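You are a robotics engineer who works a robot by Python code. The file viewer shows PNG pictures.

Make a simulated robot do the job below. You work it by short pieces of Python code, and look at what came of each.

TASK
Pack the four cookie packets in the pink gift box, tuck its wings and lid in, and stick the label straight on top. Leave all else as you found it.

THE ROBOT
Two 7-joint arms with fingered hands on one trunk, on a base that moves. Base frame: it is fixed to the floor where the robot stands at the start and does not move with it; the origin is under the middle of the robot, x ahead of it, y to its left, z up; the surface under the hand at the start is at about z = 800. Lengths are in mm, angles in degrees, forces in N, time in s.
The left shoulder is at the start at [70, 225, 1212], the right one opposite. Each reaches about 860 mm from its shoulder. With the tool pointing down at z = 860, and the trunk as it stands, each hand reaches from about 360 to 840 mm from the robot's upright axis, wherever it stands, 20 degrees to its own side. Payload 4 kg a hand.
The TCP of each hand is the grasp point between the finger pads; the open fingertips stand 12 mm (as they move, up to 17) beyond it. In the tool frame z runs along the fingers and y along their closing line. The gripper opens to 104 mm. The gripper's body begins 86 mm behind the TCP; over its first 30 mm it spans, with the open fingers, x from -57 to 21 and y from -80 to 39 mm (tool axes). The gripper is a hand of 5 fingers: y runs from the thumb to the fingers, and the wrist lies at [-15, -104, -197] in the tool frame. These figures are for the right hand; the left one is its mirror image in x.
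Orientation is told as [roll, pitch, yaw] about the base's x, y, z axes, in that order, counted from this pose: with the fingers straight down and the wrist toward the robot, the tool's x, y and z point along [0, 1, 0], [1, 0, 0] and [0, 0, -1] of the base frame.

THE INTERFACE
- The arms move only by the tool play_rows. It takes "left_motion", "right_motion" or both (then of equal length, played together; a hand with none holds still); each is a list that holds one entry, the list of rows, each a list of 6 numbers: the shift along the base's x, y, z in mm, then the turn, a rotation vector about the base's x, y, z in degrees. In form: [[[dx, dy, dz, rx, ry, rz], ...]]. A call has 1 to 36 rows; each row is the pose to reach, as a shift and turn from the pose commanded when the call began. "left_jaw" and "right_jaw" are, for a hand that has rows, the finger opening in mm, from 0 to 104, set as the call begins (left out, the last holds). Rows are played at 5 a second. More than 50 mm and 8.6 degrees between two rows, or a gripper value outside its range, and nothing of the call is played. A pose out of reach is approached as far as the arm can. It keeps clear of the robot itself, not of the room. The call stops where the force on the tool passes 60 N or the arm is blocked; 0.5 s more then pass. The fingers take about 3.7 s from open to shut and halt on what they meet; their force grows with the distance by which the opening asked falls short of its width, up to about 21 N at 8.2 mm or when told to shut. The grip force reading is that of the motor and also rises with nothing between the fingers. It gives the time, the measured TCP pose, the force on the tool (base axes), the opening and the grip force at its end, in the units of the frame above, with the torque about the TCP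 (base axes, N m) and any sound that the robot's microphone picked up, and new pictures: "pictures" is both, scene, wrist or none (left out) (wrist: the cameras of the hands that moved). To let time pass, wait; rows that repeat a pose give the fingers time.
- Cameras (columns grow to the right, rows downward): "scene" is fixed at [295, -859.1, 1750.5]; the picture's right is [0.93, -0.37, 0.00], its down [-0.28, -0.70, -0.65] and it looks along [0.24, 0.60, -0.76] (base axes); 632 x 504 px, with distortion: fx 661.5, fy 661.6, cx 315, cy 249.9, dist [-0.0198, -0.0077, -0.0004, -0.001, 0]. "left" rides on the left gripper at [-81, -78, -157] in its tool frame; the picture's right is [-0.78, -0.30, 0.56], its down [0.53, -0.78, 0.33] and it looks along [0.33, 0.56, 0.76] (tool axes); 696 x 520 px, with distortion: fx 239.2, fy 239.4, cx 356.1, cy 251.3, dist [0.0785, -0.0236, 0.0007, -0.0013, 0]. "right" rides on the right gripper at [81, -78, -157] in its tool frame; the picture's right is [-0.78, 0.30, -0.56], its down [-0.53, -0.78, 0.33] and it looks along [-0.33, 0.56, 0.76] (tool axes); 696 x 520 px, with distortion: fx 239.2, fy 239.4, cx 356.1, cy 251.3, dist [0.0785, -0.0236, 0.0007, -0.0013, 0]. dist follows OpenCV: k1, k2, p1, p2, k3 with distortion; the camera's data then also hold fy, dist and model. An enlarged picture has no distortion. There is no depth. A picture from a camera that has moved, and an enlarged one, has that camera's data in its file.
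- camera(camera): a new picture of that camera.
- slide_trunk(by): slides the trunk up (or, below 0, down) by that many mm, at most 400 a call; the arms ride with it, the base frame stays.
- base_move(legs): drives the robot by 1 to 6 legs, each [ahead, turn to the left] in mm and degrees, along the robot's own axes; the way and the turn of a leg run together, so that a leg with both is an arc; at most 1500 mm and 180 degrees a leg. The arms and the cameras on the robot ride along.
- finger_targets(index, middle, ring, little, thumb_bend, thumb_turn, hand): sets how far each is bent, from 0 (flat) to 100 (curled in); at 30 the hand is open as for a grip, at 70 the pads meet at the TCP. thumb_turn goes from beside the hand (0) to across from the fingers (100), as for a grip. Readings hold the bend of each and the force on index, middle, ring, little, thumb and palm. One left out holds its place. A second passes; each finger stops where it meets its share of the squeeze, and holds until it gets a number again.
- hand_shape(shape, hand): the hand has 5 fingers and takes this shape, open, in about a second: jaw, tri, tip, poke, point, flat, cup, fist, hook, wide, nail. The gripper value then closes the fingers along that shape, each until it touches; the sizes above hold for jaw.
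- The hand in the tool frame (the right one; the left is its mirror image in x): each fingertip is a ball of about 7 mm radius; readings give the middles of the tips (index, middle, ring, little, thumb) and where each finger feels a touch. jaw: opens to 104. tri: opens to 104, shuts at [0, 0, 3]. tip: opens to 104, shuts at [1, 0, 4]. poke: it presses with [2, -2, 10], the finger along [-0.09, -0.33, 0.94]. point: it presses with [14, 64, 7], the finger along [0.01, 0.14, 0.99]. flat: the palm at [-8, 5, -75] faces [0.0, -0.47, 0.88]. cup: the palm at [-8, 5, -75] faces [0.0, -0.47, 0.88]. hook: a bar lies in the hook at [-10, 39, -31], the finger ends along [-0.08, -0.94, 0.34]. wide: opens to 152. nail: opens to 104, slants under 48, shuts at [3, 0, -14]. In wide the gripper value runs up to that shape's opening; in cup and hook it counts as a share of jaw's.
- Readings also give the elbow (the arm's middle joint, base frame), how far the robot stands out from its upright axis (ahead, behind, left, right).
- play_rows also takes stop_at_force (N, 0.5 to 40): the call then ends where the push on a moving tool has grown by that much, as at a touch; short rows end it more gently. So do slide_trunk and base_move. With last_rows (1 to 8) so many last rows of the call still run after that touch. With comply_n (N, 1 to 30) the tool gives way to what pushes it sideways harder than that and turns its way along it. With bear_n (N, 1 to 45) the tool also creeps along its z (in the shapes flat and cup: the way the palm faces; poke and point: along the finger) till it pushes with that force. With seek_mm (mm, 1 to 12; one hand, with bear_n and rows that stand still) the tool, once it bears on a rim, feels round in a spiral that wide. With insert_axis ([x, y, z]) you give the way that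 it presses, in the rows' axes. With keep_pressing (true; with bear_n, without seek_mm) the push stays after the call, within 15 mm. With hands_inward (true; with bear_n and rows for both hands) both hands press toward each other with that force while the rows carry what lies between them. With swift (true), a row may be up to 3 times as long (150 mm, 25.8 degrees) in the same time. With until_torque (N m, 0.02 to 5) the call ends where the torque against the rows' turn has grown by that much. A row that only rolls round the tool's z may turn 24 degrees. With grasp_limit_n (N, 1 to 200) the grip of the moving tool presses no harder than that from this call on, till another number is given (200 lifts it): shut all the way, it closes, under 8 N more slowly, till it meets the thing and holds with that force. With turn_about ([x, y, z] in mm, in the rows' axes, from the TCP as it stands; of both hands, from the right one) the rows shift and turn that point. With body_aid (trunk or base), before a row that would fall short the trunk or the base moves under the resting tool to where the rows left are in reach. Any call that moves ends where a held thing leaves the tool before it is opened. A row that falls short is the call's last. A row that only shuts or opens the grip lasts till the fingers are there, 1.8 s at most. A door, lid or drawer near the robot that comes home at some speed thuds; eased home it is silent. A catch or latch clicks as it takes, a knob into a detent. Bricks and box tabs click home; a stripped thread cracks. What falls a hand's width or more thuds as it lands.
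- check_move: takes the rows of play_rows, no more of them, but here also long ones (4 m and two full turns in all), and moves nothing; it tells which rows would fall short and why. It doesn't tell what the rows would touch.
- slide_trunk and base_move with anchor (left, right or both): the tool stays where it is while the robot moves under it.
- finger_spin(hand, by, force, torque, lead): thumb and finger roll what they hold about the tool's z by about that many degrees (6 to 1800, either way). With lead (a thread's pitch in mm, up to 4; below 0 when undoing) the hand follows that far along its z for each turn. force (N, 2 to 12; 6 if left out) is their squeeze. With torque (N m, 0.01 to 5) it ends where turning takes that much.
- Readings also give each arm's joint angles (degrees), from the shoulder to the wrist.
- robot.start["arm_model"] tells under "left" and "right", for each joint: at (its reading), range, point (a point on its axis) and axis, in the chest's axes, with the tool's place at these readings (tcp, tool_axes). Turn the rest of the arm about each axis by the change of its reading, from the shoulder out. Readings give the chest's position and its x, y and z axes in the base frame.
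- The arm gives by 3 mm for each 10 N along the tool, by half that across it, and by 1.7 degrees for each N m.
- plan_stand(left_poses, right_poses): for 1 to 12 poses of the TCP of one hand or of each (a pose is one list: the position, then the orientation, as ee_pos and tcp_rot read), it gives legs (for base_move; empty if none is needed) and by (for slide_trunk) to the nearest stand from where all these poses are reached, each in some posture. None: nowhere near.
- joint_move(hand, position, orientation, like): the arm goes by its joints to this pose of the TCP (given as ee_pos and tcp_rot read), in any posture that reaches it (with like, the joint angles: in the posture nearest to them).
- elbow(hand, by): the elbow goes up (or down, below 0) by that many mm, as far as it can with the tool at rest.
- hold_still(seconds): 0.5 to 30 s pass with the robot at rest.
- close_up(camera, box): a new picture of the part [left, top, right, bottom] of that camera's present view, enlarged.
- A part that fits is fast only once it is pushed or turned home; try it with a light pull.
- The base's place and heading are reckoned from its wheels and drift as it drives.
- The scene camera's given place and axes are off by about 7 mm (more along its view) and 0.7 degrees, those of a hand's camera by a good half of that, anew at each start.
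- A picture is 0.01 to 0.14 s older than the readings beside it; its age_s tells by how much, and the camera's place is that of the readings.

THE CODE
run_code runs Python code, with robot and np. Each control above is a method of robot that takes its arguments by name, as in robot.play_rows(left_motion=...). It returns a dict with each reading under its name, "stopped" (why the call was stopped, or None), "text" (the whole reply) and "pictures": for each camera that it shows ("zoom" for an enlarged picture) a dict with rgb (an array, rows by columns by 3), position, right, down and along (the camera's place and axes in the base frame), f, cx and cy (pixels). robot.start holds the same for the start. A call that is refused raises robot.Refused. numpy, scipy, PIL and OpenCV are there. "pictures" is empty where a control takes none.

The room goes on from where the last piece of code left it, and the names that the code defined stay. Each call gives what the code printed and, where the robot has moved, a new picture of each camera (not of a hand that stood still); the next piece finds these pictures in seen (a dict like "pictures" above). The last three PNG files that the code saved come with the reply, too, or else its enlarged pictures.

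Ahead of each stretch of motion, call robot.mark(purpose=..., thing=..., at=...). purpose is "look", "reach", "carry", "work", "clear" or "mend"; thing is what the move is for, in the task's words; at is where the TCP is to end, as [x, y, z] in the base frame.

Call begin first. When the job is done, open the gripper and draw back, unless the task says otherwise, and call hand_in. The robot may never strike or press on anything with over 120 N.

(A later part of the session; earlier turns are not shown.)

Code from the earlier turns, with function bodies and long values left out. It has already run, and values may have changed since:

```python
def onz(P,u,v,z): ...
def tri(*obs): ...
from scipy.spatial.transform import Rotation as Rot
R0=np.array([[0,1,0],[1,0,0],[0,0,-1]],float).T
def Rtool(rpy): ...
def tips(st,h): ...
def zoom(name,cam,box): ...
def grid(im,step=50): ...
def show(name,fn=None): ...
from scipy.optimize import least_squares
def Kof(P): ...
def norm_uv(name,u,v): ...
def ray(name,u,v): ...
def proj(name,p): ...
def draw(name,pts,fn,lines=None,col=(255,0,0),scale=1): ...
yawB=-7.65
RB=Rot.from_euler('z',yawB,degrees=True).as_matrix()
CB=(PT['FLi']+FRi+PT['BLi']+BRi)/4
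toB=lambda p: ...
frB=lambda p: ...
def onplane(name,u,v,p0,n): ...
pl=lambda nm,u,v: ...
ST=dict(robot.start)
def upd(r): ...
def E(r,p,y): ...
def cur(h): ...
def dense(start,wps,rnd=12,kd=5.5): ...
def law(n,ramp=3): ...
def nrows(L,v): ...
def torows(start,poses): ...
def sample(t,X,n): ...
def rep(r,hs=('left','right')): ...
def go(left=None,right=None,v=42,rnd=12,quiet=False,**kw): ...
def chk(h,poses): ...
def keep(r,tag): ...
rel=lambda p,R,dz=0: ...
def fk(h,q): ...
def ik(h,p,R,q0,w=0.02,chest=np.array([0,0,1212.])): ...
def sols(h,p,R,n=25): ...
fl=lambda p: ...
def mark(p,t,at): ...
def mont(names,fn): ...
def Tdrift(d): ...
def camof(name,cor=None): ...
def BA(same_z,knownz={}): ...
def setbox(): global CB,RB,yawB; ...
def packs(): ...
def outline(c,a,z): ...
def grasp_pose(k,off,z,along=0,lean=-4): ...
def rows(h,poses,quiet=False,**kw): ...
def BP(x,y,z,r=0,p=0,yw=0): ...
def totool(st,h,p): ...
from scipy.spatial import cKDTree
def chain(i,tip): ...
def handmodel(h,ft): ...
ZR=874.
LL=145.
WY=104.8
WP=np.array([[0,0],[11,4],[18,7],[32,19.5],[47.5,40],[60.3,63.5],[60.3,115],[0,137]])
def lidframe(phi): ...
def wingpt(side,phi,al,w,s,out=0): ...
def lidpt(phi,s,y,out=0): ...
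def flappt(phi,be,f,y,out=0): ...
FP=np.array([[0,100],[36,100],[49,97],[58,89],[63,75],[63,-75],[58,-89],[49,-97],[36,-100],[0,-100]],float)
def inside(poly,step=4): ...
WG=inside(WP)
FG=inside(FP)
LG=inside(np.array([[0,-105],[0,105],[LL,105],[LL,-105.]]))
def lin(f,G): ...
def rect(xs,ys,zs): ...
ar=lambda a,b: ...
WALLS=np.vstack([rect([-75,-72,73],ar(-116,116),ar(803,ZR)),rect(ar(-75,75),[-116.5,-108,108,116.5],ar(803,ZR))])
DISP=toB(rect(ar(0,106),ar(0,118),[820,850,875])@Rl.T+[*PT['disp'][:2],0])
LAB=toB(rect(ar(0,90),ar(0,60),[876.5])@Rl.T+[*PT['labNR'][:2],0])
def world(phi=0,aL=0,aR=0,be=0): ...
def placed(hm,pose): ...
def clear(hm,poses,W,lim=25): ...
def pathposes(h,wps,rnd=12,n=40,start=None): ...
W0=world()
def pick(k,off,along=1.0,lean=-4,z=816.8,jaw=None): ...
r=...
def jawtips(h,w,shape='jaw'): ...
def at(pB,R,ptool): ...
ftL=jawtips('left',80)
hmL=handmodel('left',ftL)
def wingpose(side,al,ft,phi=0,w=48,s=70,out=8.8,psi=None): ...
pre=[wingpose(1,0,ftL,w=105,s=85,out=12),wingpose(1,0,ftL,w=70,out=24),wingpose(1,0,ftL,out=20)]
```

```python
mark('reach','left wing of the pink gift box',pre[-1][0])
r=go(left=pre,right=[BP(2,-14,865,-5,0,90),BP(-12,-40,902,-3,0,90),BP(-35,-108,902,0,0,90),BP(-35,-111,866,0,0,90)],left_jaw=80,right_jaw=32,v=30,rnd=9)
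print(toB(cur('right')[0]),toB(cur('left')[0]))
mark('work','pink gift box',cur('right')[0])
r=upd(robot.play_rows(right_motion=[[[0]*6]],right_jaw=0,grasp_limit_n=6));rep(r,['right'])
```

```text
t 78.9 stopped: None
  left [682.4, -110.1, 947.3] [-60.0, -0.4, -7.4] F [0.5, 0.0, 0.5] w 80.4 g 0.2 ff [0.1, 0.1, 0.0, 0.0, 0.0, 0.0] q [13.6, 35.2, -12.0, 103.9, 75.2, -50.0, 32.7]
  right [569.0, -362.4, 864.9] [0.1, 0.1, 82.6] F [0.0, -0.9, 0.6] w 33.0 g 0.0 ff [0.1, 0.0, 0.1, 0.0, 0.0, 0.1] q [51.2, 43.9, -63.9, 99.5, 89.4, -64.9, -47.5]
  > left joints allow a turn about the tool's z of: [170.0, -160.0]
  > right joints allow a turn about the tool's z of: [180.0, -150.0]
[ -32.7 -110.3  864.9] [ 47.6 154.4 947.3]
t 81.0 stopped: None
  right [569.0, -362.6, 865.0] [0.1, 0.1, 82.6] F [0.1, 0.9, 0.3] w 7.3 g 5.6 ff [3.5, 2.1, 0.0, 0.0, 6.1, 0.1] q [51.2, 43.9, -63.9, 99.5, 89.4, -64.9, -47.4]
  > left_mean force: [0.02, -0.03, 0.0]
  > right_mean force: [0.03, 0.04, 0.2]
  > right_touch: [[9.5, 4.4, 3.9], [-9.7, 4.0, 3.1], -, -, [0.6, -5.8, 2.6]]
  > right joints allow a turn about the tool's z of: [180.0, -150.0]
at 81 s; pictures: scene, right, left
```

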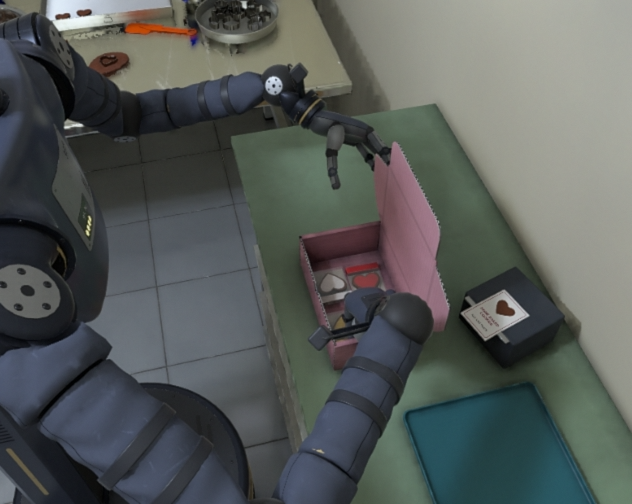

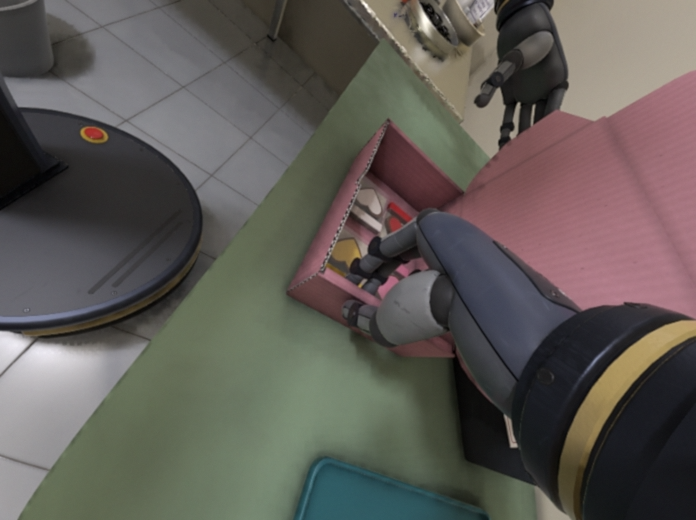

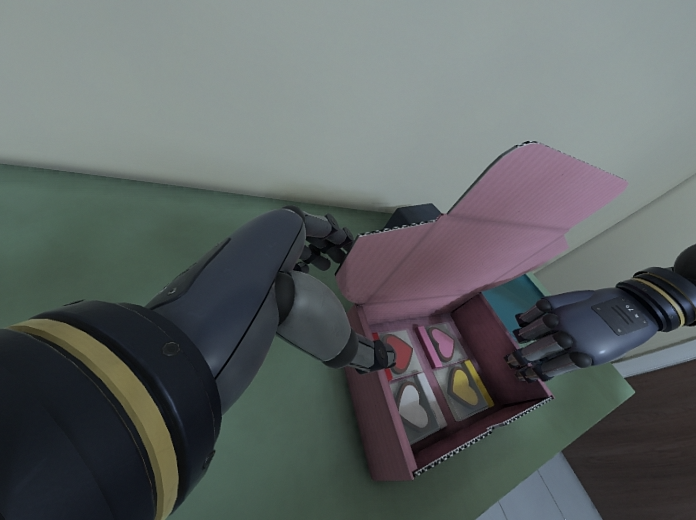

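```python
def boxlines(phi=0,aL=0,aR=0,be=0):
    cl=lambda L:[frB(p) for p in L+[L[0]]]
    return [cl([lidpt(phi,*q) for q in [(0,-105),(0,105),(LL,105),(LL,-105)]]),cl([wingpt(1,phi,aL,*q) for q in WP]),cl([wingpt(-1,phi,aR,*q) for q in WP]),cl([flappt(phi,be,*q) for q in FP]),
      cl([[-75,-116.3,ZR],[-75,116.3,ZR],[75,116.3,ZR],[75,-116.3,ZR]])]
mark('work','left wing of the pink gift box',wingpose(1,125,ftL)[0])
r=go(left=[wingpose(1,al,ftL) for al in (0,15,30,45,60)],v=12,rnd=3);print(r['right_wrist_force'])
zoom('b','scene',[290,110,460,340]);draw('b',None,'a.png',boxlines(aL=60))
```

```text
t 83.3 stopped: None
  left [622.4, -123.3, 948.9] [-59.9, -0.2, -0.1] F [-0.1, -0.1, -0.8] w 81.8 g 0.0 ff [0.8, 0.0, 0.0, 0.1, 0.0, 0.0] q [0.2, 33.6, -8.8, 121.3, 55.8, -47.3, 50.5]
  > left_touch: [[-11.3, 31.4, -56.1], -, -, -, -]
  > right_touch: [[8.5, 2.4, 4.2], [-9.4, 4.4, 4.7], -, -, [-0.2, -7.5, 2.6]]
  > left joints allow a turn about the tool's z of: [20.0, -130.0]
[-1.0, -1.1, 0.8]
at 83 s; pictures: scene, left, a.png
```

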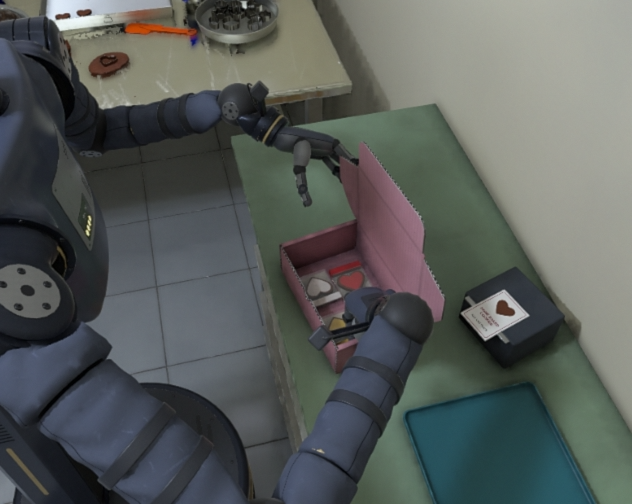

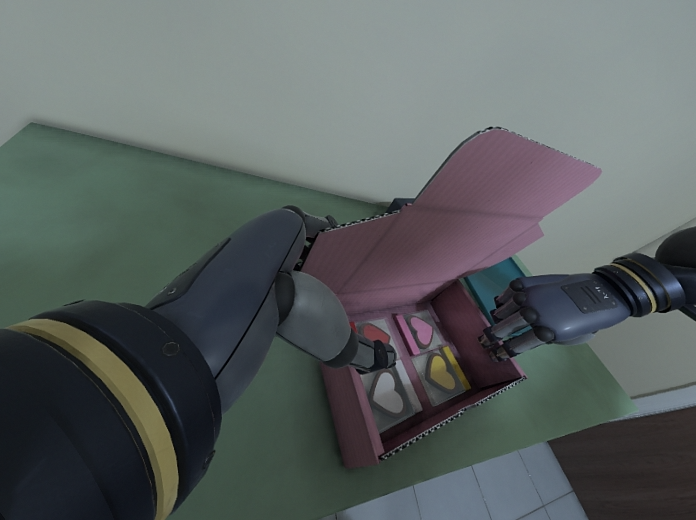

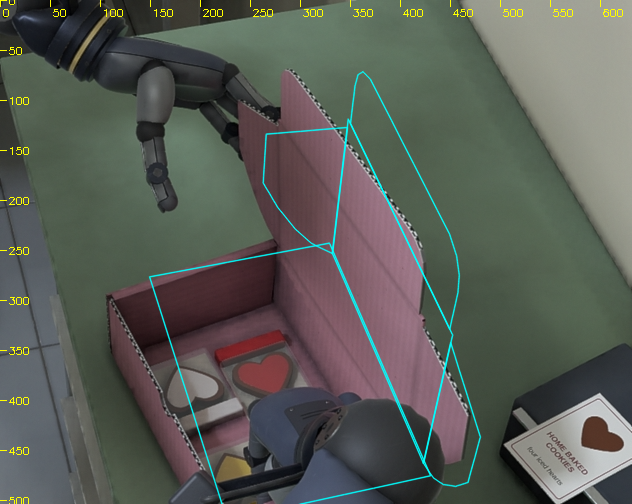

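```python
keep(seen,'6');zoom('s5','scene',[270,135,400,275]);zoom('l5','left',[290,110,620,480]);zoom('l6','left',[290,180,450,330]);zoom('r10','right',[270,60,696,380])
mont(['s5','l5'],'a.png');mont(['l6','r10'],'b.png')
```

```text
at 83 s; pictures: a.png, b.png
```

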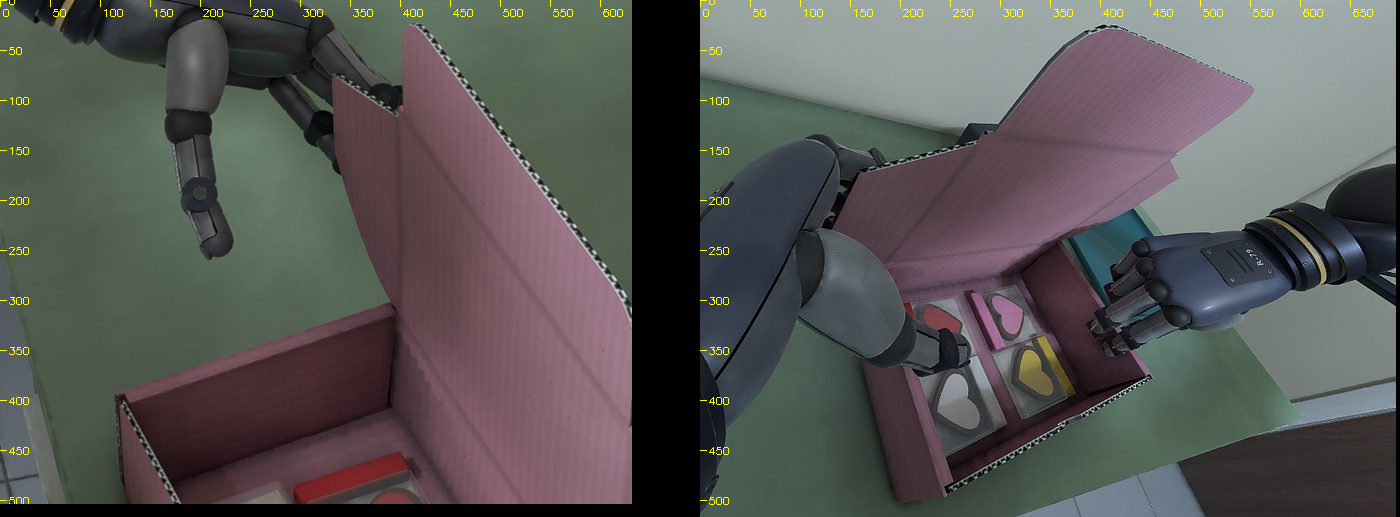

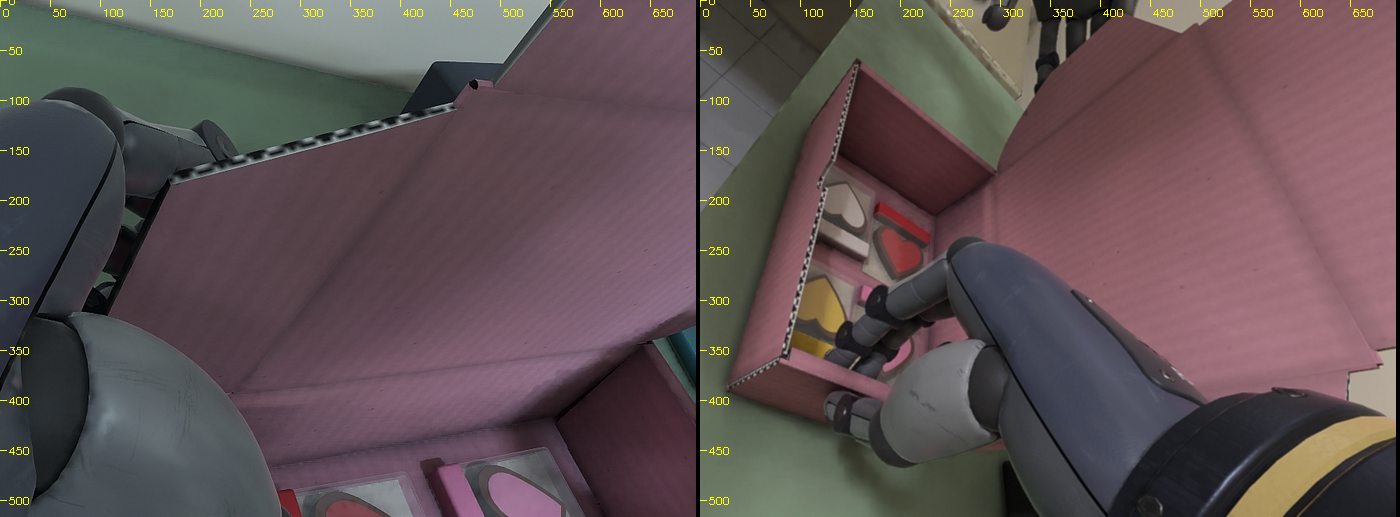

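```python
CB0,yawB0=CB.copy(),yawB
BS={'x':CB[0],'y':CB[1],'yaw':yawB,'phi':0,'aL':0,'aR':0,'be':0}
DZ=1.1 # pictures read this much higher than touch
def mp(n,s):
    f=s['phi'];t=-1.3
    D={'FLo':lambda:[-74.8,116.5,ZR],'FRo':lambda:[-74.8,-116.2,ZR],'BRo':lambda:[74.8,-116.2,ZR],'BLo':lambda:[74.8,116.3,ZR],'FLi':lambda:[-70.7,107.8,ZR],'FRi':lambda:[-70.7,-107.8,ZR],'BLi':lambda:[70.7,107.8,ZR],'BRi':lambda:[70.7,-107.8,ZR],
    'FLb':lambda:[-74,116.2,801],'FRb':lambda:[-74,-116.2,801],'BRb':lambda:[74,-116.2,801],'BLb':lambda:[71.9,106.4,805.6]}
    if n in D: return np.array(D[n](),float)
    if n[0]=='w':
        sd=1 if n[1]=='L' else -1;w,ss={'0':(0,137),'1':(60.3,115),'2':(60.3,63.5)}[n[2]]
        return wingpt(sd,f,s['a'+n[1]],w,ss,t if len(n)==3 else (0 if n[3]=='m' else -t))
    if n[0]=='c': return lidpt(f,LL,WY if n[1]=='L' else -WY)
def fitbox(obs,free,lines=(),setit=True):
    global CB,yawB,RB
    def res(x):
        s=dict(BS,**dict(zip(free,x)));R=E(0,0,s['yaw']).as_matrix();r=[];T=lambda p:R@p+[s['x'],s['y'],DZ]
        for n,pic,u,v in obs:
            o,d=ray(pic,u,v);r.append(np.cross(T(mp(n,s))-o,d))
        for n,pic,u,v in lines:
            o,d=ray(pic,u,v);p=T(flappt(s['phi'],s['be'],63,0) if n=='flap' else lidpt(s['phi'],LL,0));c=np.cross(d,R[:,1]);r.append([(p-o)@c/np.linalg.norm(c),0,0])
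        return np.concatenate(r)
    o=least_squares(res,[BS[k] for k in free],loss='soft_l1',f_scale=1.5)
    s=dict(BS,**dict(zip(free,o.x)));print({k:round(float(v),1) for k,v in s.items()},np.linalg.norm(o.fun.reshape(-1,3),axis=1))
    if setit: BS.update(s);CB=np.array([s['x'],s['y'],0]);yawB=s['yaw'];RB=E(0,0,yawB).as_matrix()
    return s
DISPw,LABw=frB(DISP),frB(LAB)
def world(phi=0,aL=0,aR=0,be=0):
    W={k:cKDTree(frB(v)) for k,v in {'walls':WALLS,'lid':lin(lambda a,b:lidpt(phi,a,b),LG),'wingL':lin(lambda a,b:wingpt(1,phi,aL,a,b),WG),'wingR':lin(lambda a,b:wingpt(-1,phi,aR,a,b),WG),'flap':lin(lambda a,b:flappt(phi,be,a,b),FG)}.items()}
    W['disp']=cKDTree(DISPw);W['label']=cKDTree(LABw);return W
s=fitbox([('FLo','s5',116,396),('BLi','s5',394,314),('BLb','s5',392,405),('wL1','s5',332,76),('wL0','s5',396,117),('FRo','l5',452,378),('FLi','l5',251,483),('wR1','l5',479,177),('cR','l5',476,157),('wL1','l6',174,184),('wL0','l6',457,110),('wL0','r10',481,33),('cR','r10',683,363),('wR0','r10',649,373)],['x','y','yaw','phi','aL'])
print(toB(cur('left')[0]+Rtool(ST['left_tcp_rot'])@np.array([-11.3,31.4,-56.1])),toB(tips(ST,'left')),ST['right_moment'])
```

```text
{'x': 597.9, 'y': -249.4, 'yaw': 2.7, 'phi': 4.6, 'aL': 3.8, 'aR': 0.0, 'be': 0.0} [2.6 1.2 1.  2.1 1.1 1.8 2.7 1.5 3.5 0.6 1.2 0.4 2.1 1.3]
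[ 63.8 166.1 986.9] [[ 76.9 116.1 952.5]
 [ 77.2 125.  937.3]
 [ 80.1 136.  925.8]
 [ 77.7 155.9 919.9]
 [-17.1 125.4 946.7]] [0.02, 0.0, -0.01]
at 83 s; pictures: none, as the robot has not moved
```

```python
mark('work','pink gift box',cur('right')[0])
r=upd(robot.play_rows(right_motion=[[[0]*6]*4],right_jaw=0,grasp_limit_n=18,bear_n=18,keep_pressing=True));rep(r,['right'])
```

```text
t 84.3 stopped: None
  right [567.7, -363.5, 863.4] [-0.2, -0.2, 82.6] F [-3.0, -0.7, 16.5] w 5.2 g 18.0 ff [8.1, 11.2, 0.0, 0.1, 20.6, 0.0] q [50.8, 43.8, -63.8, 99.1, 89.4, -64.5, -48.2]
  > left_mean force: [0.58, 0.22, -0.33]
  > left_touch: [[-10.7, 31.3, -56.3], -, -, -, -]
  > right_mean force: [-2.04, -1.07, 11.28]
  > right_still pressing with: 18
  > right_touch: [[7.7, 2.4, 2.5], [-10.7, 4.6, 3.4], -, -, [-0.2, -6.9, 2.4]]
  > right joints allow a turn about the tool's z of: [130.0, -150.0]
at 84 s; pictures: scene
```

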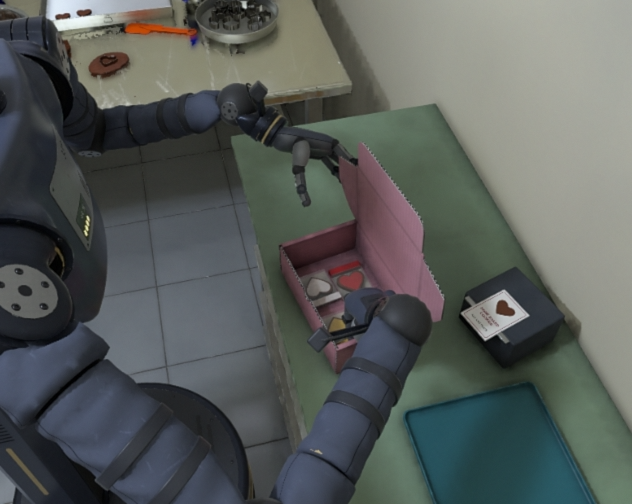

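```python
wpz=lambda al,phi=None,out=8.8:wingpose(1,al,ftL,phi=(7*max(0,np.cos(np.radians(al))) if phi is None else phi),w=50,s=52,out=out,psi=-3+al*0.1)
for al in (0,35,60,90,125): print(al,toB(wpz(al)[0]),clear(hmL,[wpz(al)],world(phi=7*max(0,np.cos(np.radians(al))),aL=al)))
mark('work','left wing of the pink gift box',wpz(125)[0])
r=go(left=[wpz(0,2,12),wpz(10),wpz(22),wpz(35)],v=12,rnd=3);rep(r,['right']);print(r['right_moment'])
zoom('b','scene',[270,110,460,340]);draw('b',None,'a.png',boxlines(phi=6,aL=35))
```

```text
0 [ 29.4 159.1 930.7] {'wingL': (0.2, 'middle2', 0)}
35 [  0.2 152.3 927.6] {'wingL': (-1.2, 'index2', 0)}
60 [-15.2 136.8 927.5] {'wingL': (-2.8, 'index2', 0)}
90 [-23.1 110.6 930. ] {'wingL': (-3.4, 'index2', 0)}
125 [-18.9  77.4 930. ] {'walls': (19.4, 'little2', 0), 'wingL': (-3.3, 'index2', 0)}
t 86.8 stopped: None
  left [592.1, -96.0, 928.5] [-60.4, 0.0, 3.7] F [2.7, 2.7, -0.5] w 81.2 g 0.1 ff [2.5, 0.3, 0.0, 0.0, 0.0, 0.1] q [-11.1, 34.4, -3.5, 125.0, 55.0, -42.1, 49.5]
  > left_touch: [[-5.8, 43.1, 6.3], [9.3, 42.2, 7.1], -, -, -]
  > right_still pressing with: 18
  > right_touch: [[8.1, 1.7, 3.6], [-9.8, 4.9, 3.1], -, -, [-1.0, -6.6, 2.8]]
  > left joints allow a turn about the tool's z of: [20.0, -130.0]
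t 86.8 stopped: None
  right [567.7, -363.2, 863.4] [-0.1, -0.1, 82.6] F [-4.8, -1.7, 18.3] w 4.6 g 17.3 ff [9.0, 10.7, 0.1, 0.0, 21.6, 0.1] q [50.8, 43.8, -63.8, 99.0, 89.4, -64.5, -48.2]
  > left_touch: [[-5.8, 43.1, 6.3], [9.3, 42.2, 7.1], -, -, -]
  > right_still pressing with: 18
  > right_touch: [[8.1, 1.7, 3.6], [-9.8, 4.9, 3.1], -, -, [-1.0, -6.6, 2.8]]
  > left joints allow a turn about the tool's z of: [20.0, -130.0]
[-0.02, 0.0, 0.02]
at 87 s; pictures: scene, left, a.png
```

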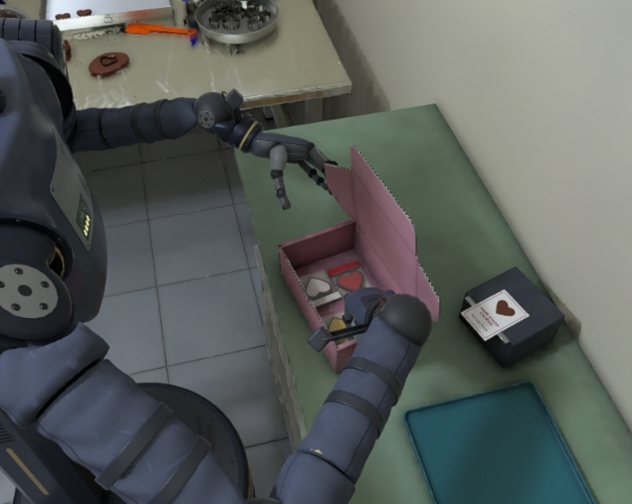

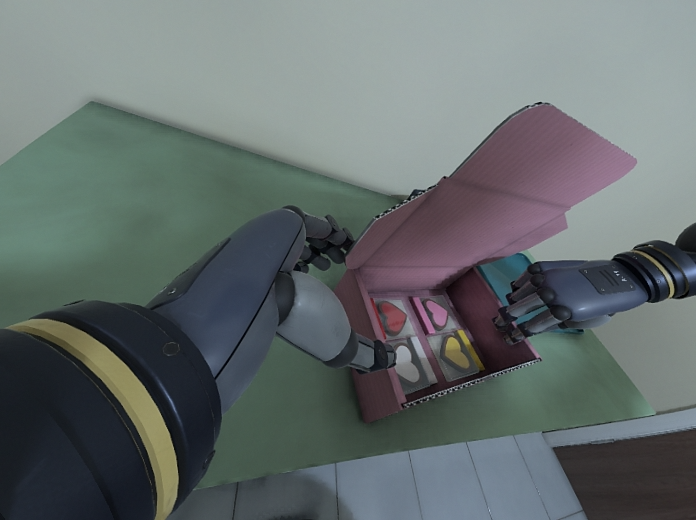

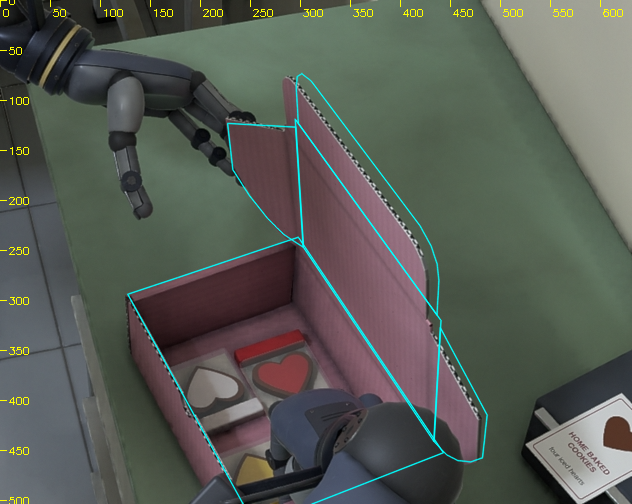

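```python
chk('left',[wpz(a) for a in (50,70,90,112,135)])
r=go(left=[wpz(a) for a in (50,65,80,95,112)],v=12,rnd=3);print(r['right_wrist_force'])
zoom('b','scene',[270,130,420,280]);draw('b',None,'a.png',boxlines(phi=2,aL=113))
```

```text
every row is in reach
left fingertips at the last pose, as now bent (base frame): [[629.0, -178.0, 932.0], [626.0, -170.0, 917.0], [625.0, -159.0, 905.0], [619.0, -140.0, 899.0], [535.0, -196.0, 927.0]]
t 89.1 stopped: None
  left [569.5, -161.8, 928.9] [-59.7, -0.1, 10.5] F [0.0, 1.8, -0.3] w 79.4 g 0.0 ff [1.9, 0.0, 0.0, 0.1, 0.0, 0.0] q [-12.7, 16.6, -10.3, 132.1, 26.5, -50.2, 59.2]
  > left_touch: [[-10.3, 49.2, 10.5], -, -, -, -]
  > right_still pressing with: 18
  > right_touch: [[7.3, 2.5, 4.0], [-9.8, 5.2, 2.5], -, -, [-0.3, -7.7, 2.6]]
  > left joints allow a turn about the tool's z of: [320.0, -70.0]
[-4.5, -1.7, 17.7]
at 89 s; pictures: scene, left, a.png
```

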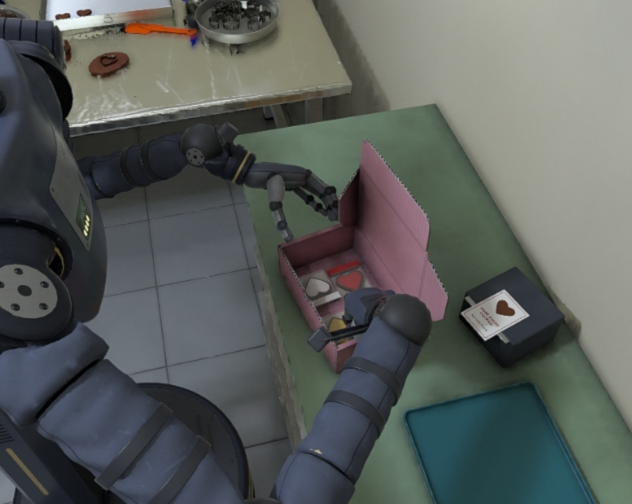

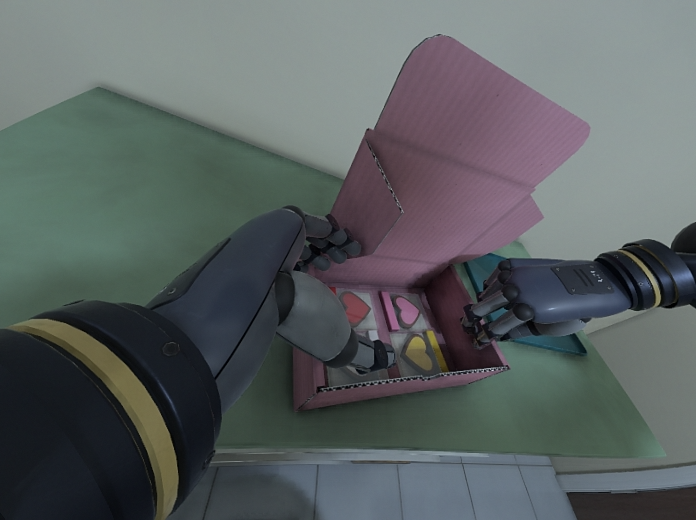

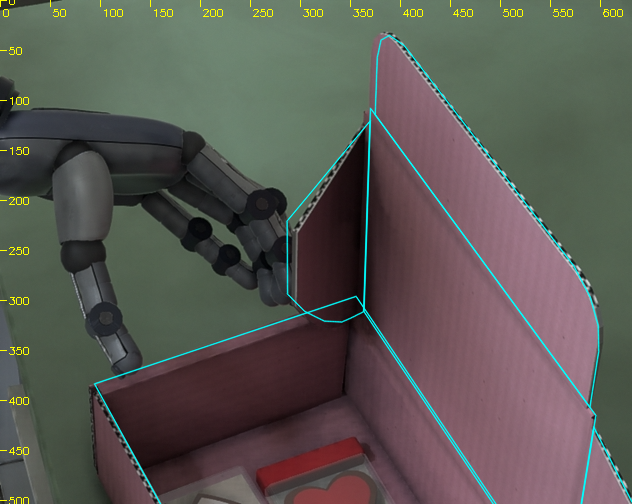

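```python
keep(seen,'7')
s=fitbox([('FLo','b',91,388),('BLb','b',344,394),('wL1','b',297,233),('wL0m','b',365,126),('cR','b',595,414),('wL1m','left7',403,213),('FRo','left7',509,369),('wR1','left7',543,216)],['x','y','yaw','phi','aL'])
mark('clear','left wing of the pink gift box',wpz(72)[0])
r=go(left=[wpz(a) for a in (95,72)],v=14,rnd=3)
zoom('b','scene',[270,130,420,280]);draw('b',None,'a.png',boxlines(phi=2,aL=90))
```

```text
{'x': 595.6, 'y': -251.0, 'yaw': 3.7, 'phi': 2.0, 'aL': 121.3, 'aR': 0.0, 'be': 0.0} [1.5 1.4 0.7 2.5 0.1 1.  5.3 2.1]
t 91.2 stopped: None
  left [569.4, -127.1, 928.2] [-60.0, 0.1, 8.1] F [-0.8, 2.2, -0.7] w 80.3 g 0.0 ff [0.7, 0.1, 0.1, 0.0, 0.0, 0.1] q [-14.3, 24.9, -5.6, 131.3, 38.1, -46.5, 56.8]
  > left_touch: [[-9.1, 48.1, 9.2], -, -, -, -]
  > right_still pressing with: 18
  > right_touch: [[8.4, 1.8, 4.3], [-9.5, 5.0, 3.2], -, -, [-0.5, -6.9, 3.2]]
  > left joints allow a turn about the tool's z of: [30.0, -120.0]
at 91 s; pictures: scene, left, a.png
```

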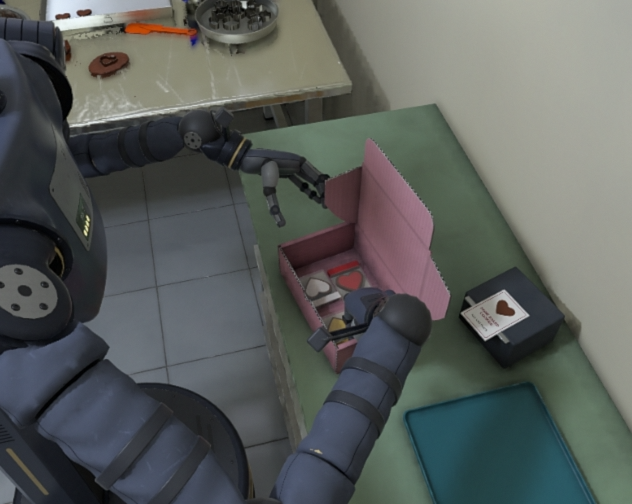

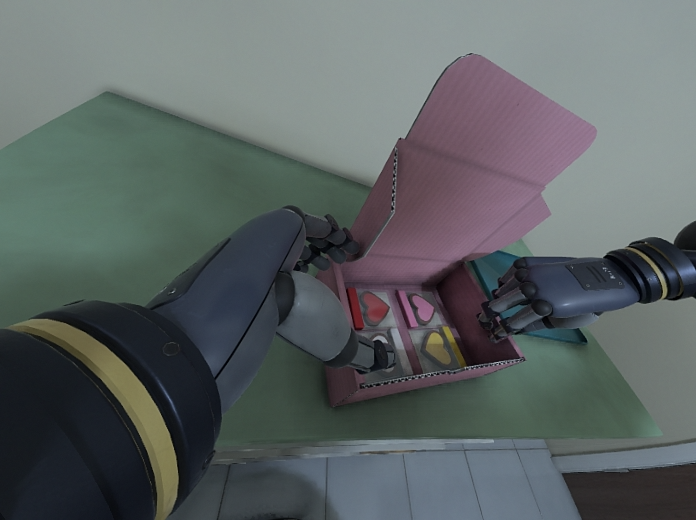

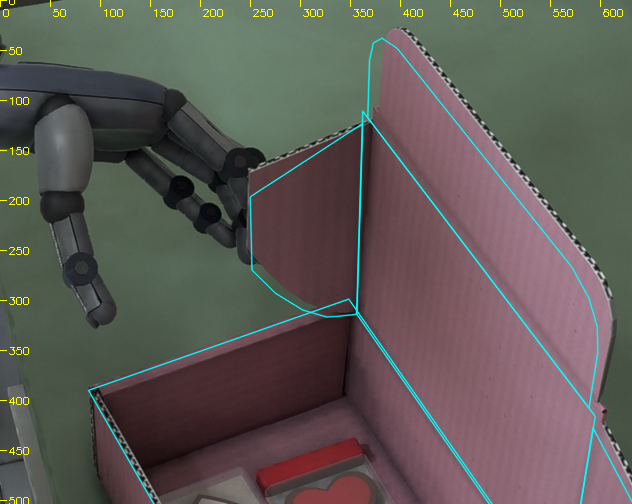

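```python
def RBx(lean,yw): return E(0,0,yawB)*E(0,-lean,0)*E(0,0,yw)
hmLt=handmodel('left',jawtips('left',80,'tri'))
c=toB(cur('left')[0]);print(c)
wpL=[(frB([-28,170,935]),E(-55,0,yawB-8)),(frB([-45,150,935]),E(-20,-5,yawB-60)),(frB([-36,114,905]),RBx(0,-90)),(frB([-33,112,865]),RBx(0,-90))]
for al in (35,50): print(clear(hmL,pathposes('left',wpL)[6:],world(aL=al)))
def pinchpose(side,phi,al,lean,w=46,s=74): return frB(wingpt(side,phi,al,w,s)),E(0,0,yawB)*E(0,-phi,0)*E(0,0,side*(al-90))*E(0,-lean,0)*E(0,0,-90*side)
chk('left',wpL+[(frB([-36,114,920]),RBx(10,-90)),pinchpose(1,0,75,45),pinchpose(1,0,93,45),pinchpose(1,20,93,45),pinchpose(1,38,93,45)])
q=np.array(ST['left_joint angles']);chest=np.array(ST['chest position']);Rc=Rot.from_matrix(np.array(ST['chest axes']).T)
def ikw(h,pose,q):
    q,e,pts=ik(h,Rc.inv().apply(pose[0]-chest),Rc.inv()*pose[1],q,chest=np.zeros(3));return q,e,Rc.apply(pts)+chest
for ps in wpL+[pinchpose(1,0,93,45),pinchpose(1,20,93,45),pinchpose(1,38,93,45)]:
    q,e,pts=ikw('left',ps,q);print(q,round(e,1),toB(pts[3]),toB(pts[5]))
h0=handmodel('left',jawtips('left',3,'tri'))
for lean in (35,45,55): print(lean,[clear(h0,[pinchpose(1,ph,93,lean)],world(ph,93,93,55)) for ph in (0,38)])
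```

```text
[-18.  125.3 928.2]
{'walls': (22.7, 'index1', 33), 'wingL': (-1.8, 'little0', 16)}
{'walls': (22.7, 'index1', 33), 'wingL': (-9.6, 'little0', 19)}
every row is in reach
left fingertips at the last pose, as now bent (base frame): [[590.0, -195.0, 900.0], [592.0, -195.0, 916.0], [590.0, -195.0, 932.0], [578.0, -195.0, 949.0], [579.0, -101.0, 902.0]]
[-14.1  39.1   0.7 128.8  63.6 -48.   41.5] 0.0 [-359.6  518.6  960.9] [-107.7  353.  1035.8]
[ 16.5  43.1 -18.6 122.3  75.1 -75.3  -1.5] 0.0 [-229.1  503.9  984.4] [ -34.2  294.4 1105.4]
[ 29.   36.4 -34.3 117.1  68.4 -82.  -27.5] 0.0 [-178.8  458.5  984.2] [ -21.   218.4 1102.2]
[ 25.6  35.8 -36.  113.3  65.7 -77.6 -31.8] 0.0 [-192.1  458.   973.8] [ -18.   216.4 1062.2]
[ 21.2  35.3 -37.5 131.6  23.4 -67.9 -33.2] 0.0 [-210.9  459.   962.3] [-106.3  199.9 1098. ]
[  2.8  34.2 -40.3 133.7  -9.8 -48.7 -34.6] 0.0 [-296.1  470.7  934.8] [-172.   199.9 1023. ]
[-17.1  22.  -30.7 124.8 -38.9 -19.5 -36.7] 0.0 [-409.9  432.7  912.7] [-206.   199.9  939.7]
35 [{'wingL': (-8.2, 'ring1', 0), 'flap': (-1.1, 'little0', 0)}, {'walls': (16.5, 'index2', 0), 'wingL': (-8.2, 'ring1', 0), 'flap': (-1.1, 'little0', 0)}]
45 [{'wingL': (-7.6, 'ring1', 0), 'flap': (13.2, 'palm', 0)}, {'walls': (16.7, 'index2', 0), 'wingL': (-7.6, 'ring1', 0), 'flap': (13.2, 'palm', 0), 'table': (14.3, 'cam', 0)}]
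55 [{'wingL': (-6.8, 'ring1', 0)}, {'walls': (5.8, 'index0', 0), 'wingL': (-6.8, 'ring1', 0), 'table': (-15.9, 'cam', 0)}]
at 91 s; pictures: scene
```

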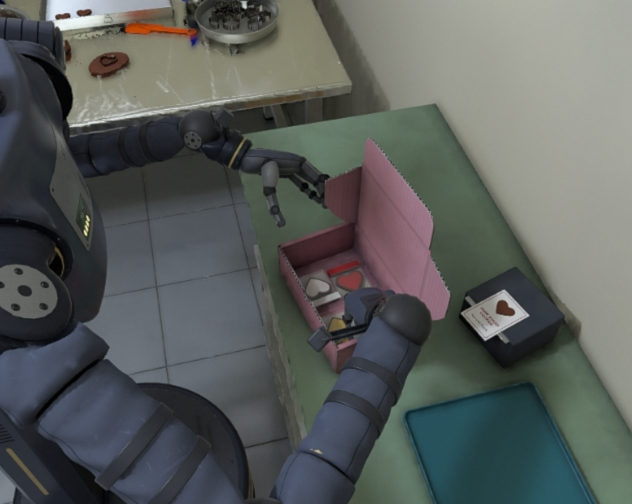

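```python
wpL=[(frB([-30,152,930]),E(-58,0,yawB)),(frB([-62,160,935]),E(-45,0,yawB-22)),(frB([-66,140,932]),E(-18,-5,yawB-65)),(frB([-40,114,903]),RBx(2,-90)),(frB([-35,112,865]),RBx(0,-90))]
for al in (35,55): print(clear(hmL,pathposes('left',wpL,8)[6:],world(aL=al)))
mark('reach','left wall of the pink gift box',wpL[-1][0])
r=go(left=wpL,left_jaw=34,rnd=8,v=38);print(toB(cur('left')[0]))
zoom('b','scene',[270,130,420,280]);draw('b',None,'a.png',boxlines(phi=0,aL=45))
```

```text
{'walls': (20.7, 'index2', 31), 'wingL': (16.1, 'middle1', 0)}
{'walls': (20.7, 'index2', 31), 'wingL': (3.8, 'palm', 33)}
t 95.9 stopped: None
  left [553.0, -141.9, 865.1] [0.1, 0.3, -86.2] F [-0.6, 1.0, 0.0] w 35.5 g 0.0 ff [0.0, 0.0, 0.1, 0.1, 0.0, 0.0] q [30.2, 40.1, -43.0, 113.7, 68.3, -72.4, -29.0]
  > right_still pressing with: 18
  > right_touch: [[7.8, 1.8, 4.4], [-9.2, 4.1, 2.7], -, -, [-0.8, -7.0, 3.2]]
  > left joints allow a turn about the tool's z of: [180.0, -120.0]
[-35.4 111.6 865.1]
at 96 s; pictures: scene, left, a.png
```

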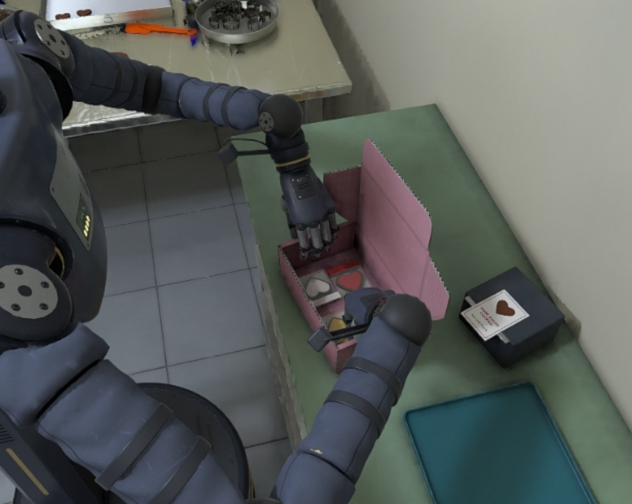

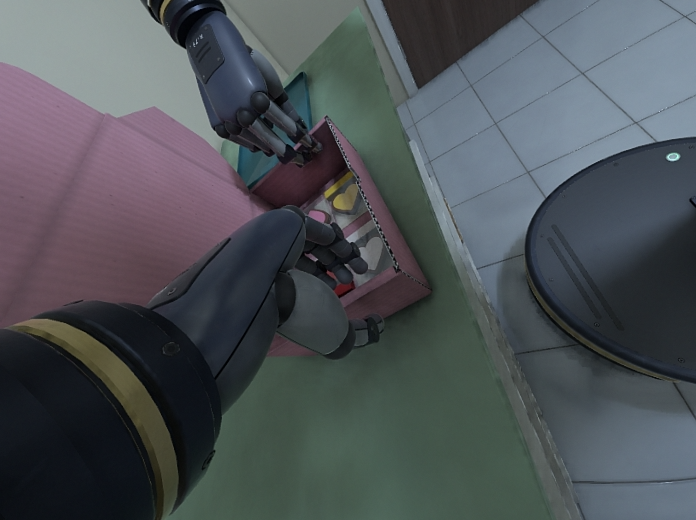

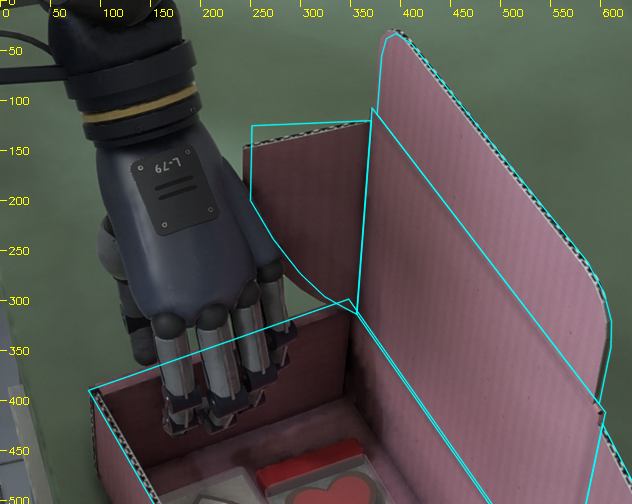

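```python
s=fitbox([('FLo','b',91,388),('BLb','b',344,394),('wL1','b',244,149),('wL0m','b',369,121),('cR','b',604,410)],['phi','aL'])
mark('work','pink gift box',cur('left')[0])
r=upd(robot.play_rows(left_motion=[[[0]*6]],left_jaw=0,grasp_limit_n=18));rep(r,['left'])
assert 3<r['left_gripper_width']<10
r=upd(robot.play_rows(left_motion=[[[0]*6]*3],bear_n=18,keep_pressing=True));rep(r,['left'])
ftR=jawtips('right',80,'tri');hmR=handmodel('right',ftR)
def wpr(al,phi=None,out=8.8,w=50,s=52): return wingpose(-1,al,ftR,phi=(7*max(0,np.cos(np.radians(al))) if phi is None else phi),w=w,s=s,out=out,psi=np.interp(al,[0,90,160],[0,12,42]))
wpR=[BP(-35,-113,898,0,0,79),BP(-30,-175,925,15,-5,60),BP(10,-225,935,48,0,20),wpr(0,0,24,w=85),wpr(0,0,18)]
print(toB(cur('right')[0]),clear(hmR,pathposes('right',wpR,8)[3:],world(aL=59)))
for al in (0,35,90,125,150): print(al,toB(wpr(al)[0]),clear(hmR,[wpr(al)],world(phi=7*max(0,np.cos(np.radians(al))),aL=59,aR=al)))
chk('right',wpR+[wpr(a) for a in (30,60,90,120,150)])
```

```text
{'x': 595.6, 'y': -251.0, 'yaw': 3.7, 'phi': 0.3, 'aL': 60.9, 'aR': 0.0, 'be': 0.0} [1.5 1.4 0.2 1.  0.3]
t 97.9 stopped: None
  left [553.1, -142.0, 865.1] [0.3, 0.2, -86.5] F [0.3, -0.6, -0.5] w 4.8 g 18.0 ff [8.5, 5.1, 2.6, 1.2, 16.5, 0.0] q [30.2, 40.1, -43.0, 113.7, 68.3, -72.4, -29.2]
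  > left_mean force: [0.06, -0.5, 0.21]
  > left_touch: [[-6.2, 3.0, 4.1], [11.4, 3.2, 4.0], [27.2, 2.8, 0.7], [42.8, 0.7, -9.0], [0.9, -6.6, 2.8]]
  > right_mean force: [-3.4, -0.87, 17.63]
  > right_still pressing with: 18
  > right_touch: [[8.3, 2.5, 4.2], [-9.7, 5.0, 3.2], -, -, [-0.8, -7.0, 3.5]]
  > left joints allow a turn about the tool's z of: [180.0, -120.0]
t 98.9 stopped: None
  left [554.1, -141.8, 864.6] [0.7, 0.0, -86.7] F [-0.4, 0.7, 17.9] w 5.1 g 18.0 ff [9.5, 5.8, 2.7, 2.7, 20.8, 0.0] q [30.0, 40.1, -43.1, 113.5, 68.1, -71.7, -29.8]
  > left_mean force: [-0.55, 0.12, 12.32]
  > left_still pressing with: 18
  > left_touch: [[-5.8, 1.3, 3.3], [10.8, 2.7, 3.2], [27.2, 1.4, 0.0], [43.2, 1.0, -10.6], [0.2, -6.3, 2.4]]
  > right_mean force: [-1.73, -0.38, 16.42]
  > right_still pressing with: 18
  > right_touch: [[6.7, 2.0, 4.0], [-9.7, 5.0, 2.2], -, -, [-1.1, -6.7, 2.7]]
  > left joints allow a turn about the tool's z of: [170.0, -130.0]
[ -36.1 -108.7  863.2] {'wingR': (9.5, 'index2', 36)}
0 [  29.2 -157.9  928.5] {'wingR': (0.2, 'middle2', 0)}
35 [   0.1 -150.1  925.4] {'wingR': (-1.0, 'index2', 0)}
90 [ -22.8 -106.9  927.8] {'wingR': (-3.7, 'index2', 0)}
125 [-15.5 -64.8 927.8] {'wingR': (-3.7, 'index2', 0)}
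150 [  2.1 -39.6 927.8] {'lid': (21.5, 'index2', 0), 'wingR': (-3.6, 'index2', 0)}
every row is in reach
right fingertips at the last pose, as now bent (base frame): [[610.0, -289.0, 922.0], [607.0, -298.0, 908.0], [559.0, -347.0, 928.0], [553.0, -356.0, 920.0], [593.0, -285.0, 914.0]]
at 99 s; pictures: scene, left
```

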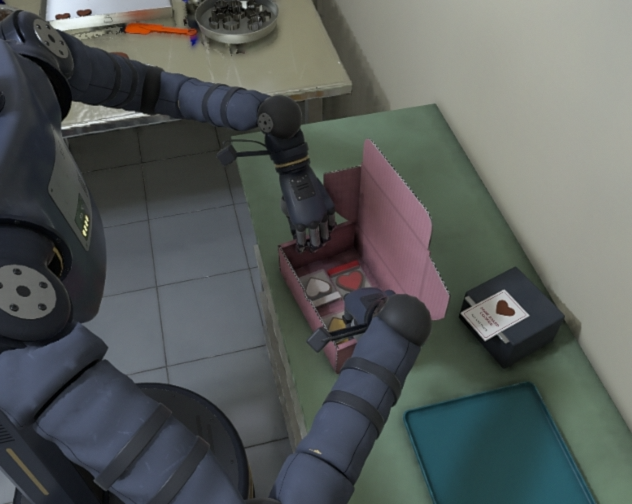

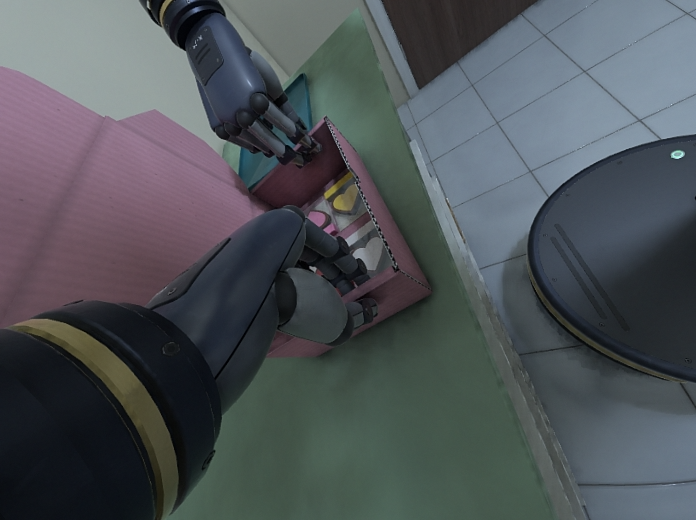

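```python
mark('reach','right wing of the pink gift box',wpR[-1][0])
c=cur('right');t,X=dense(c,wpR,8);rw=np.array(torows(c,sample(t,X,nrows(t[-1],40))));rw[:,2]+=3
r=upd(robot.play_rows(right_motion=[[[0,0,1.5,0,0,0],[0,0,3,0,0,0]]+rw.tolist()],right_jaw=80));rep(r);print(toB(cur('right')[0]),toB(wpR[-1][0]),toB(tips(ST,'right')))
```

```text
t 103.6 stopped: None
  left [554.1, -142.6, 864.5] [0.5, 0.1, -86.7] F [-4.0, 2.0, 17.5] w 5.1 g 18.0 ff [9.0, 5.7, 1.8, 2.7, 21.6, 0.0] q [30.1, 40.0, -43.2, 113.7, 68.1, -72.0, -29.5]
  right [648.7, -408.5, 922.0] [60.8, 0.0, 4.3] F [-0.1, -0.2, -1.1] w 80.5 g 0.1 ff [0.1, 0.0, 0.0, 0.1, 0.1, 0.1] q [39.3, 51.2, -52.9, 87.1, 121.6, -36.4, 1.9]
  > left_still pressing with: 18
  > left_touch: [[-6.7, 1.8, 3.1], [10.9, 2.3, 3.2], [27.2, 2.0, -0.4], [43.2, 0.8, -10.2], [-0.2, -6.7, 3.2]]
  > right joints allow a turn about the tool's z of: [160.0, -90.0]
[  42.8 -160.6  922. ] [  44.8 -157.9  927.8] [[  89.4 -152.2  927.5]
 [  89.2 -161.5  912.7]
 [  36.2 -221.4  927.9]
 [  35.9 -232.2  919.7]
 [  -5.4 -158.9  920.3]]
at 104 s; pictures: scene, right
```

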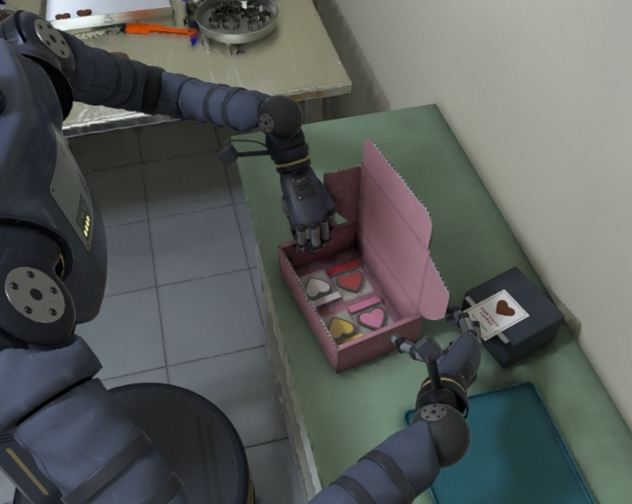

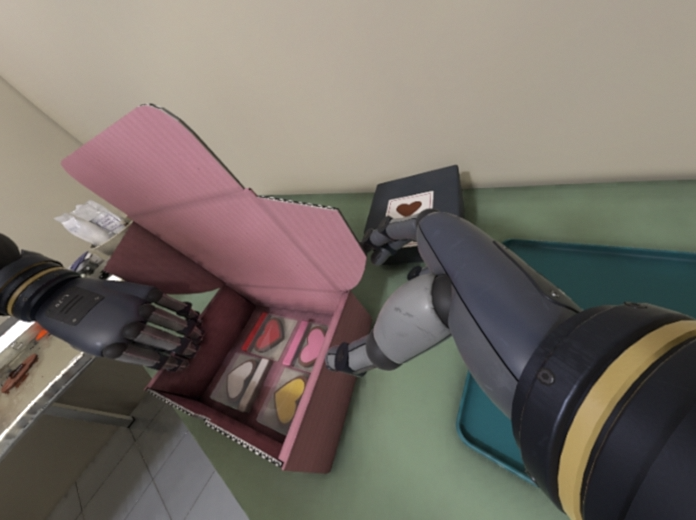

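```python
zoom('b','scene',[270,225,460,380]);draw('b',None,'a.png',boxlines(phi=0,aL=60));show('b','b.png')
```

```text
at 104 s; pictures: a.png, b.png
```

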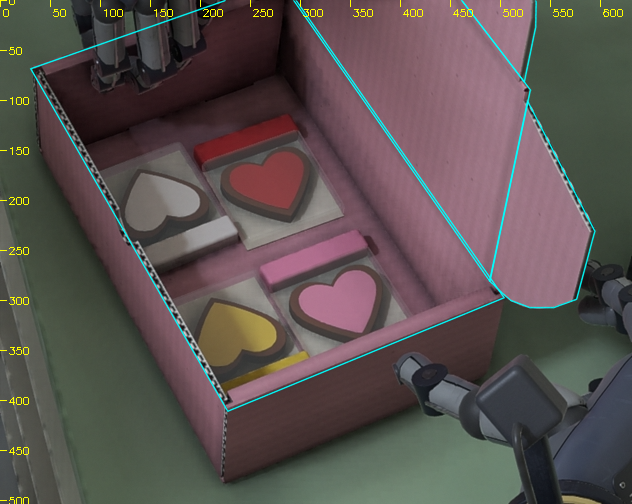

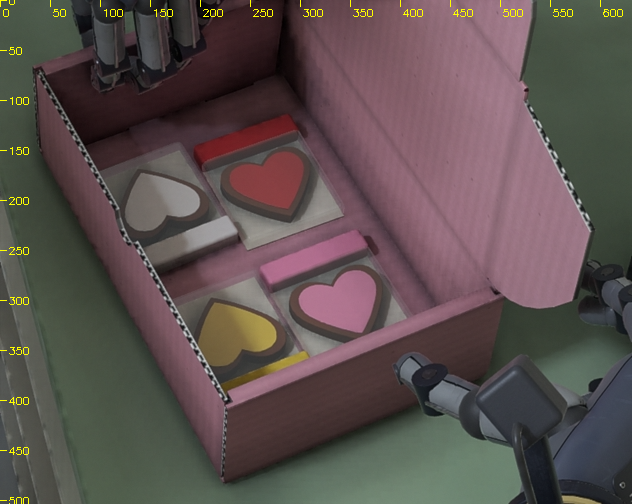

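```python
s=fitbox([('FLo','b',34,68),('FRo','b',227,407),('BRo','b',502,294),('FRb','b',224,483),('wR1','b',589,234),('wR2','b',573,300)],['x','y','yaw','phi'])
mark('work','right wing of the pink gift box',wpr(146)[0])
r=go(right=[wpr(0,2,10)]+[wpr(a) for a in (10,22,35,50,65,80,95,112,130,146)],v=12,rnd=3);print(r['left_wrist_force'])
zoom('b','scene',[330,190,460,340]);draw('b',None,'a.png',boxlines(phi=0,aL=60,aR=155))
```

```text
{'x': 596.5, 'y': -250.5, 'yaw': 3.4, 'phi': 0.9, 'aL': 60.9, 'aR': 0.0, 'be': 0.0} [2.1 0.3 1.3 1.4 0.9 0.5]
t 108.3 stopped: None
  right [598.7, -292.5, 928.3] [59.8, 0.2, -32.9] F [-2.0, -2.0, 0.1] w 80.1 g 0.0 ff [1.6, 0.0, 0.0, 0.0, 0.1, 0.0] q [7.0, 29.2, -36.5, 125.4, -0.2, -50.3, 101.5]
  > left_still pressing with: 18
  > left_touch: [[-6.2, 1.5, 2.6], [10.7, 1.7, 2.9], [27.0, 2.0, 0.4], [42.5, -0.4, -10.4], [0.3, -7.1, 2.8]]
  > right_touch: [[11.8, 50.5, 10.5], -, -, -, -]
  > right joints allow a turn about the tool's z of: [110.0, -320.0]
[-1.7, 1.1, 17.4]
at 108 s; pictures: scene, right, a.png
```

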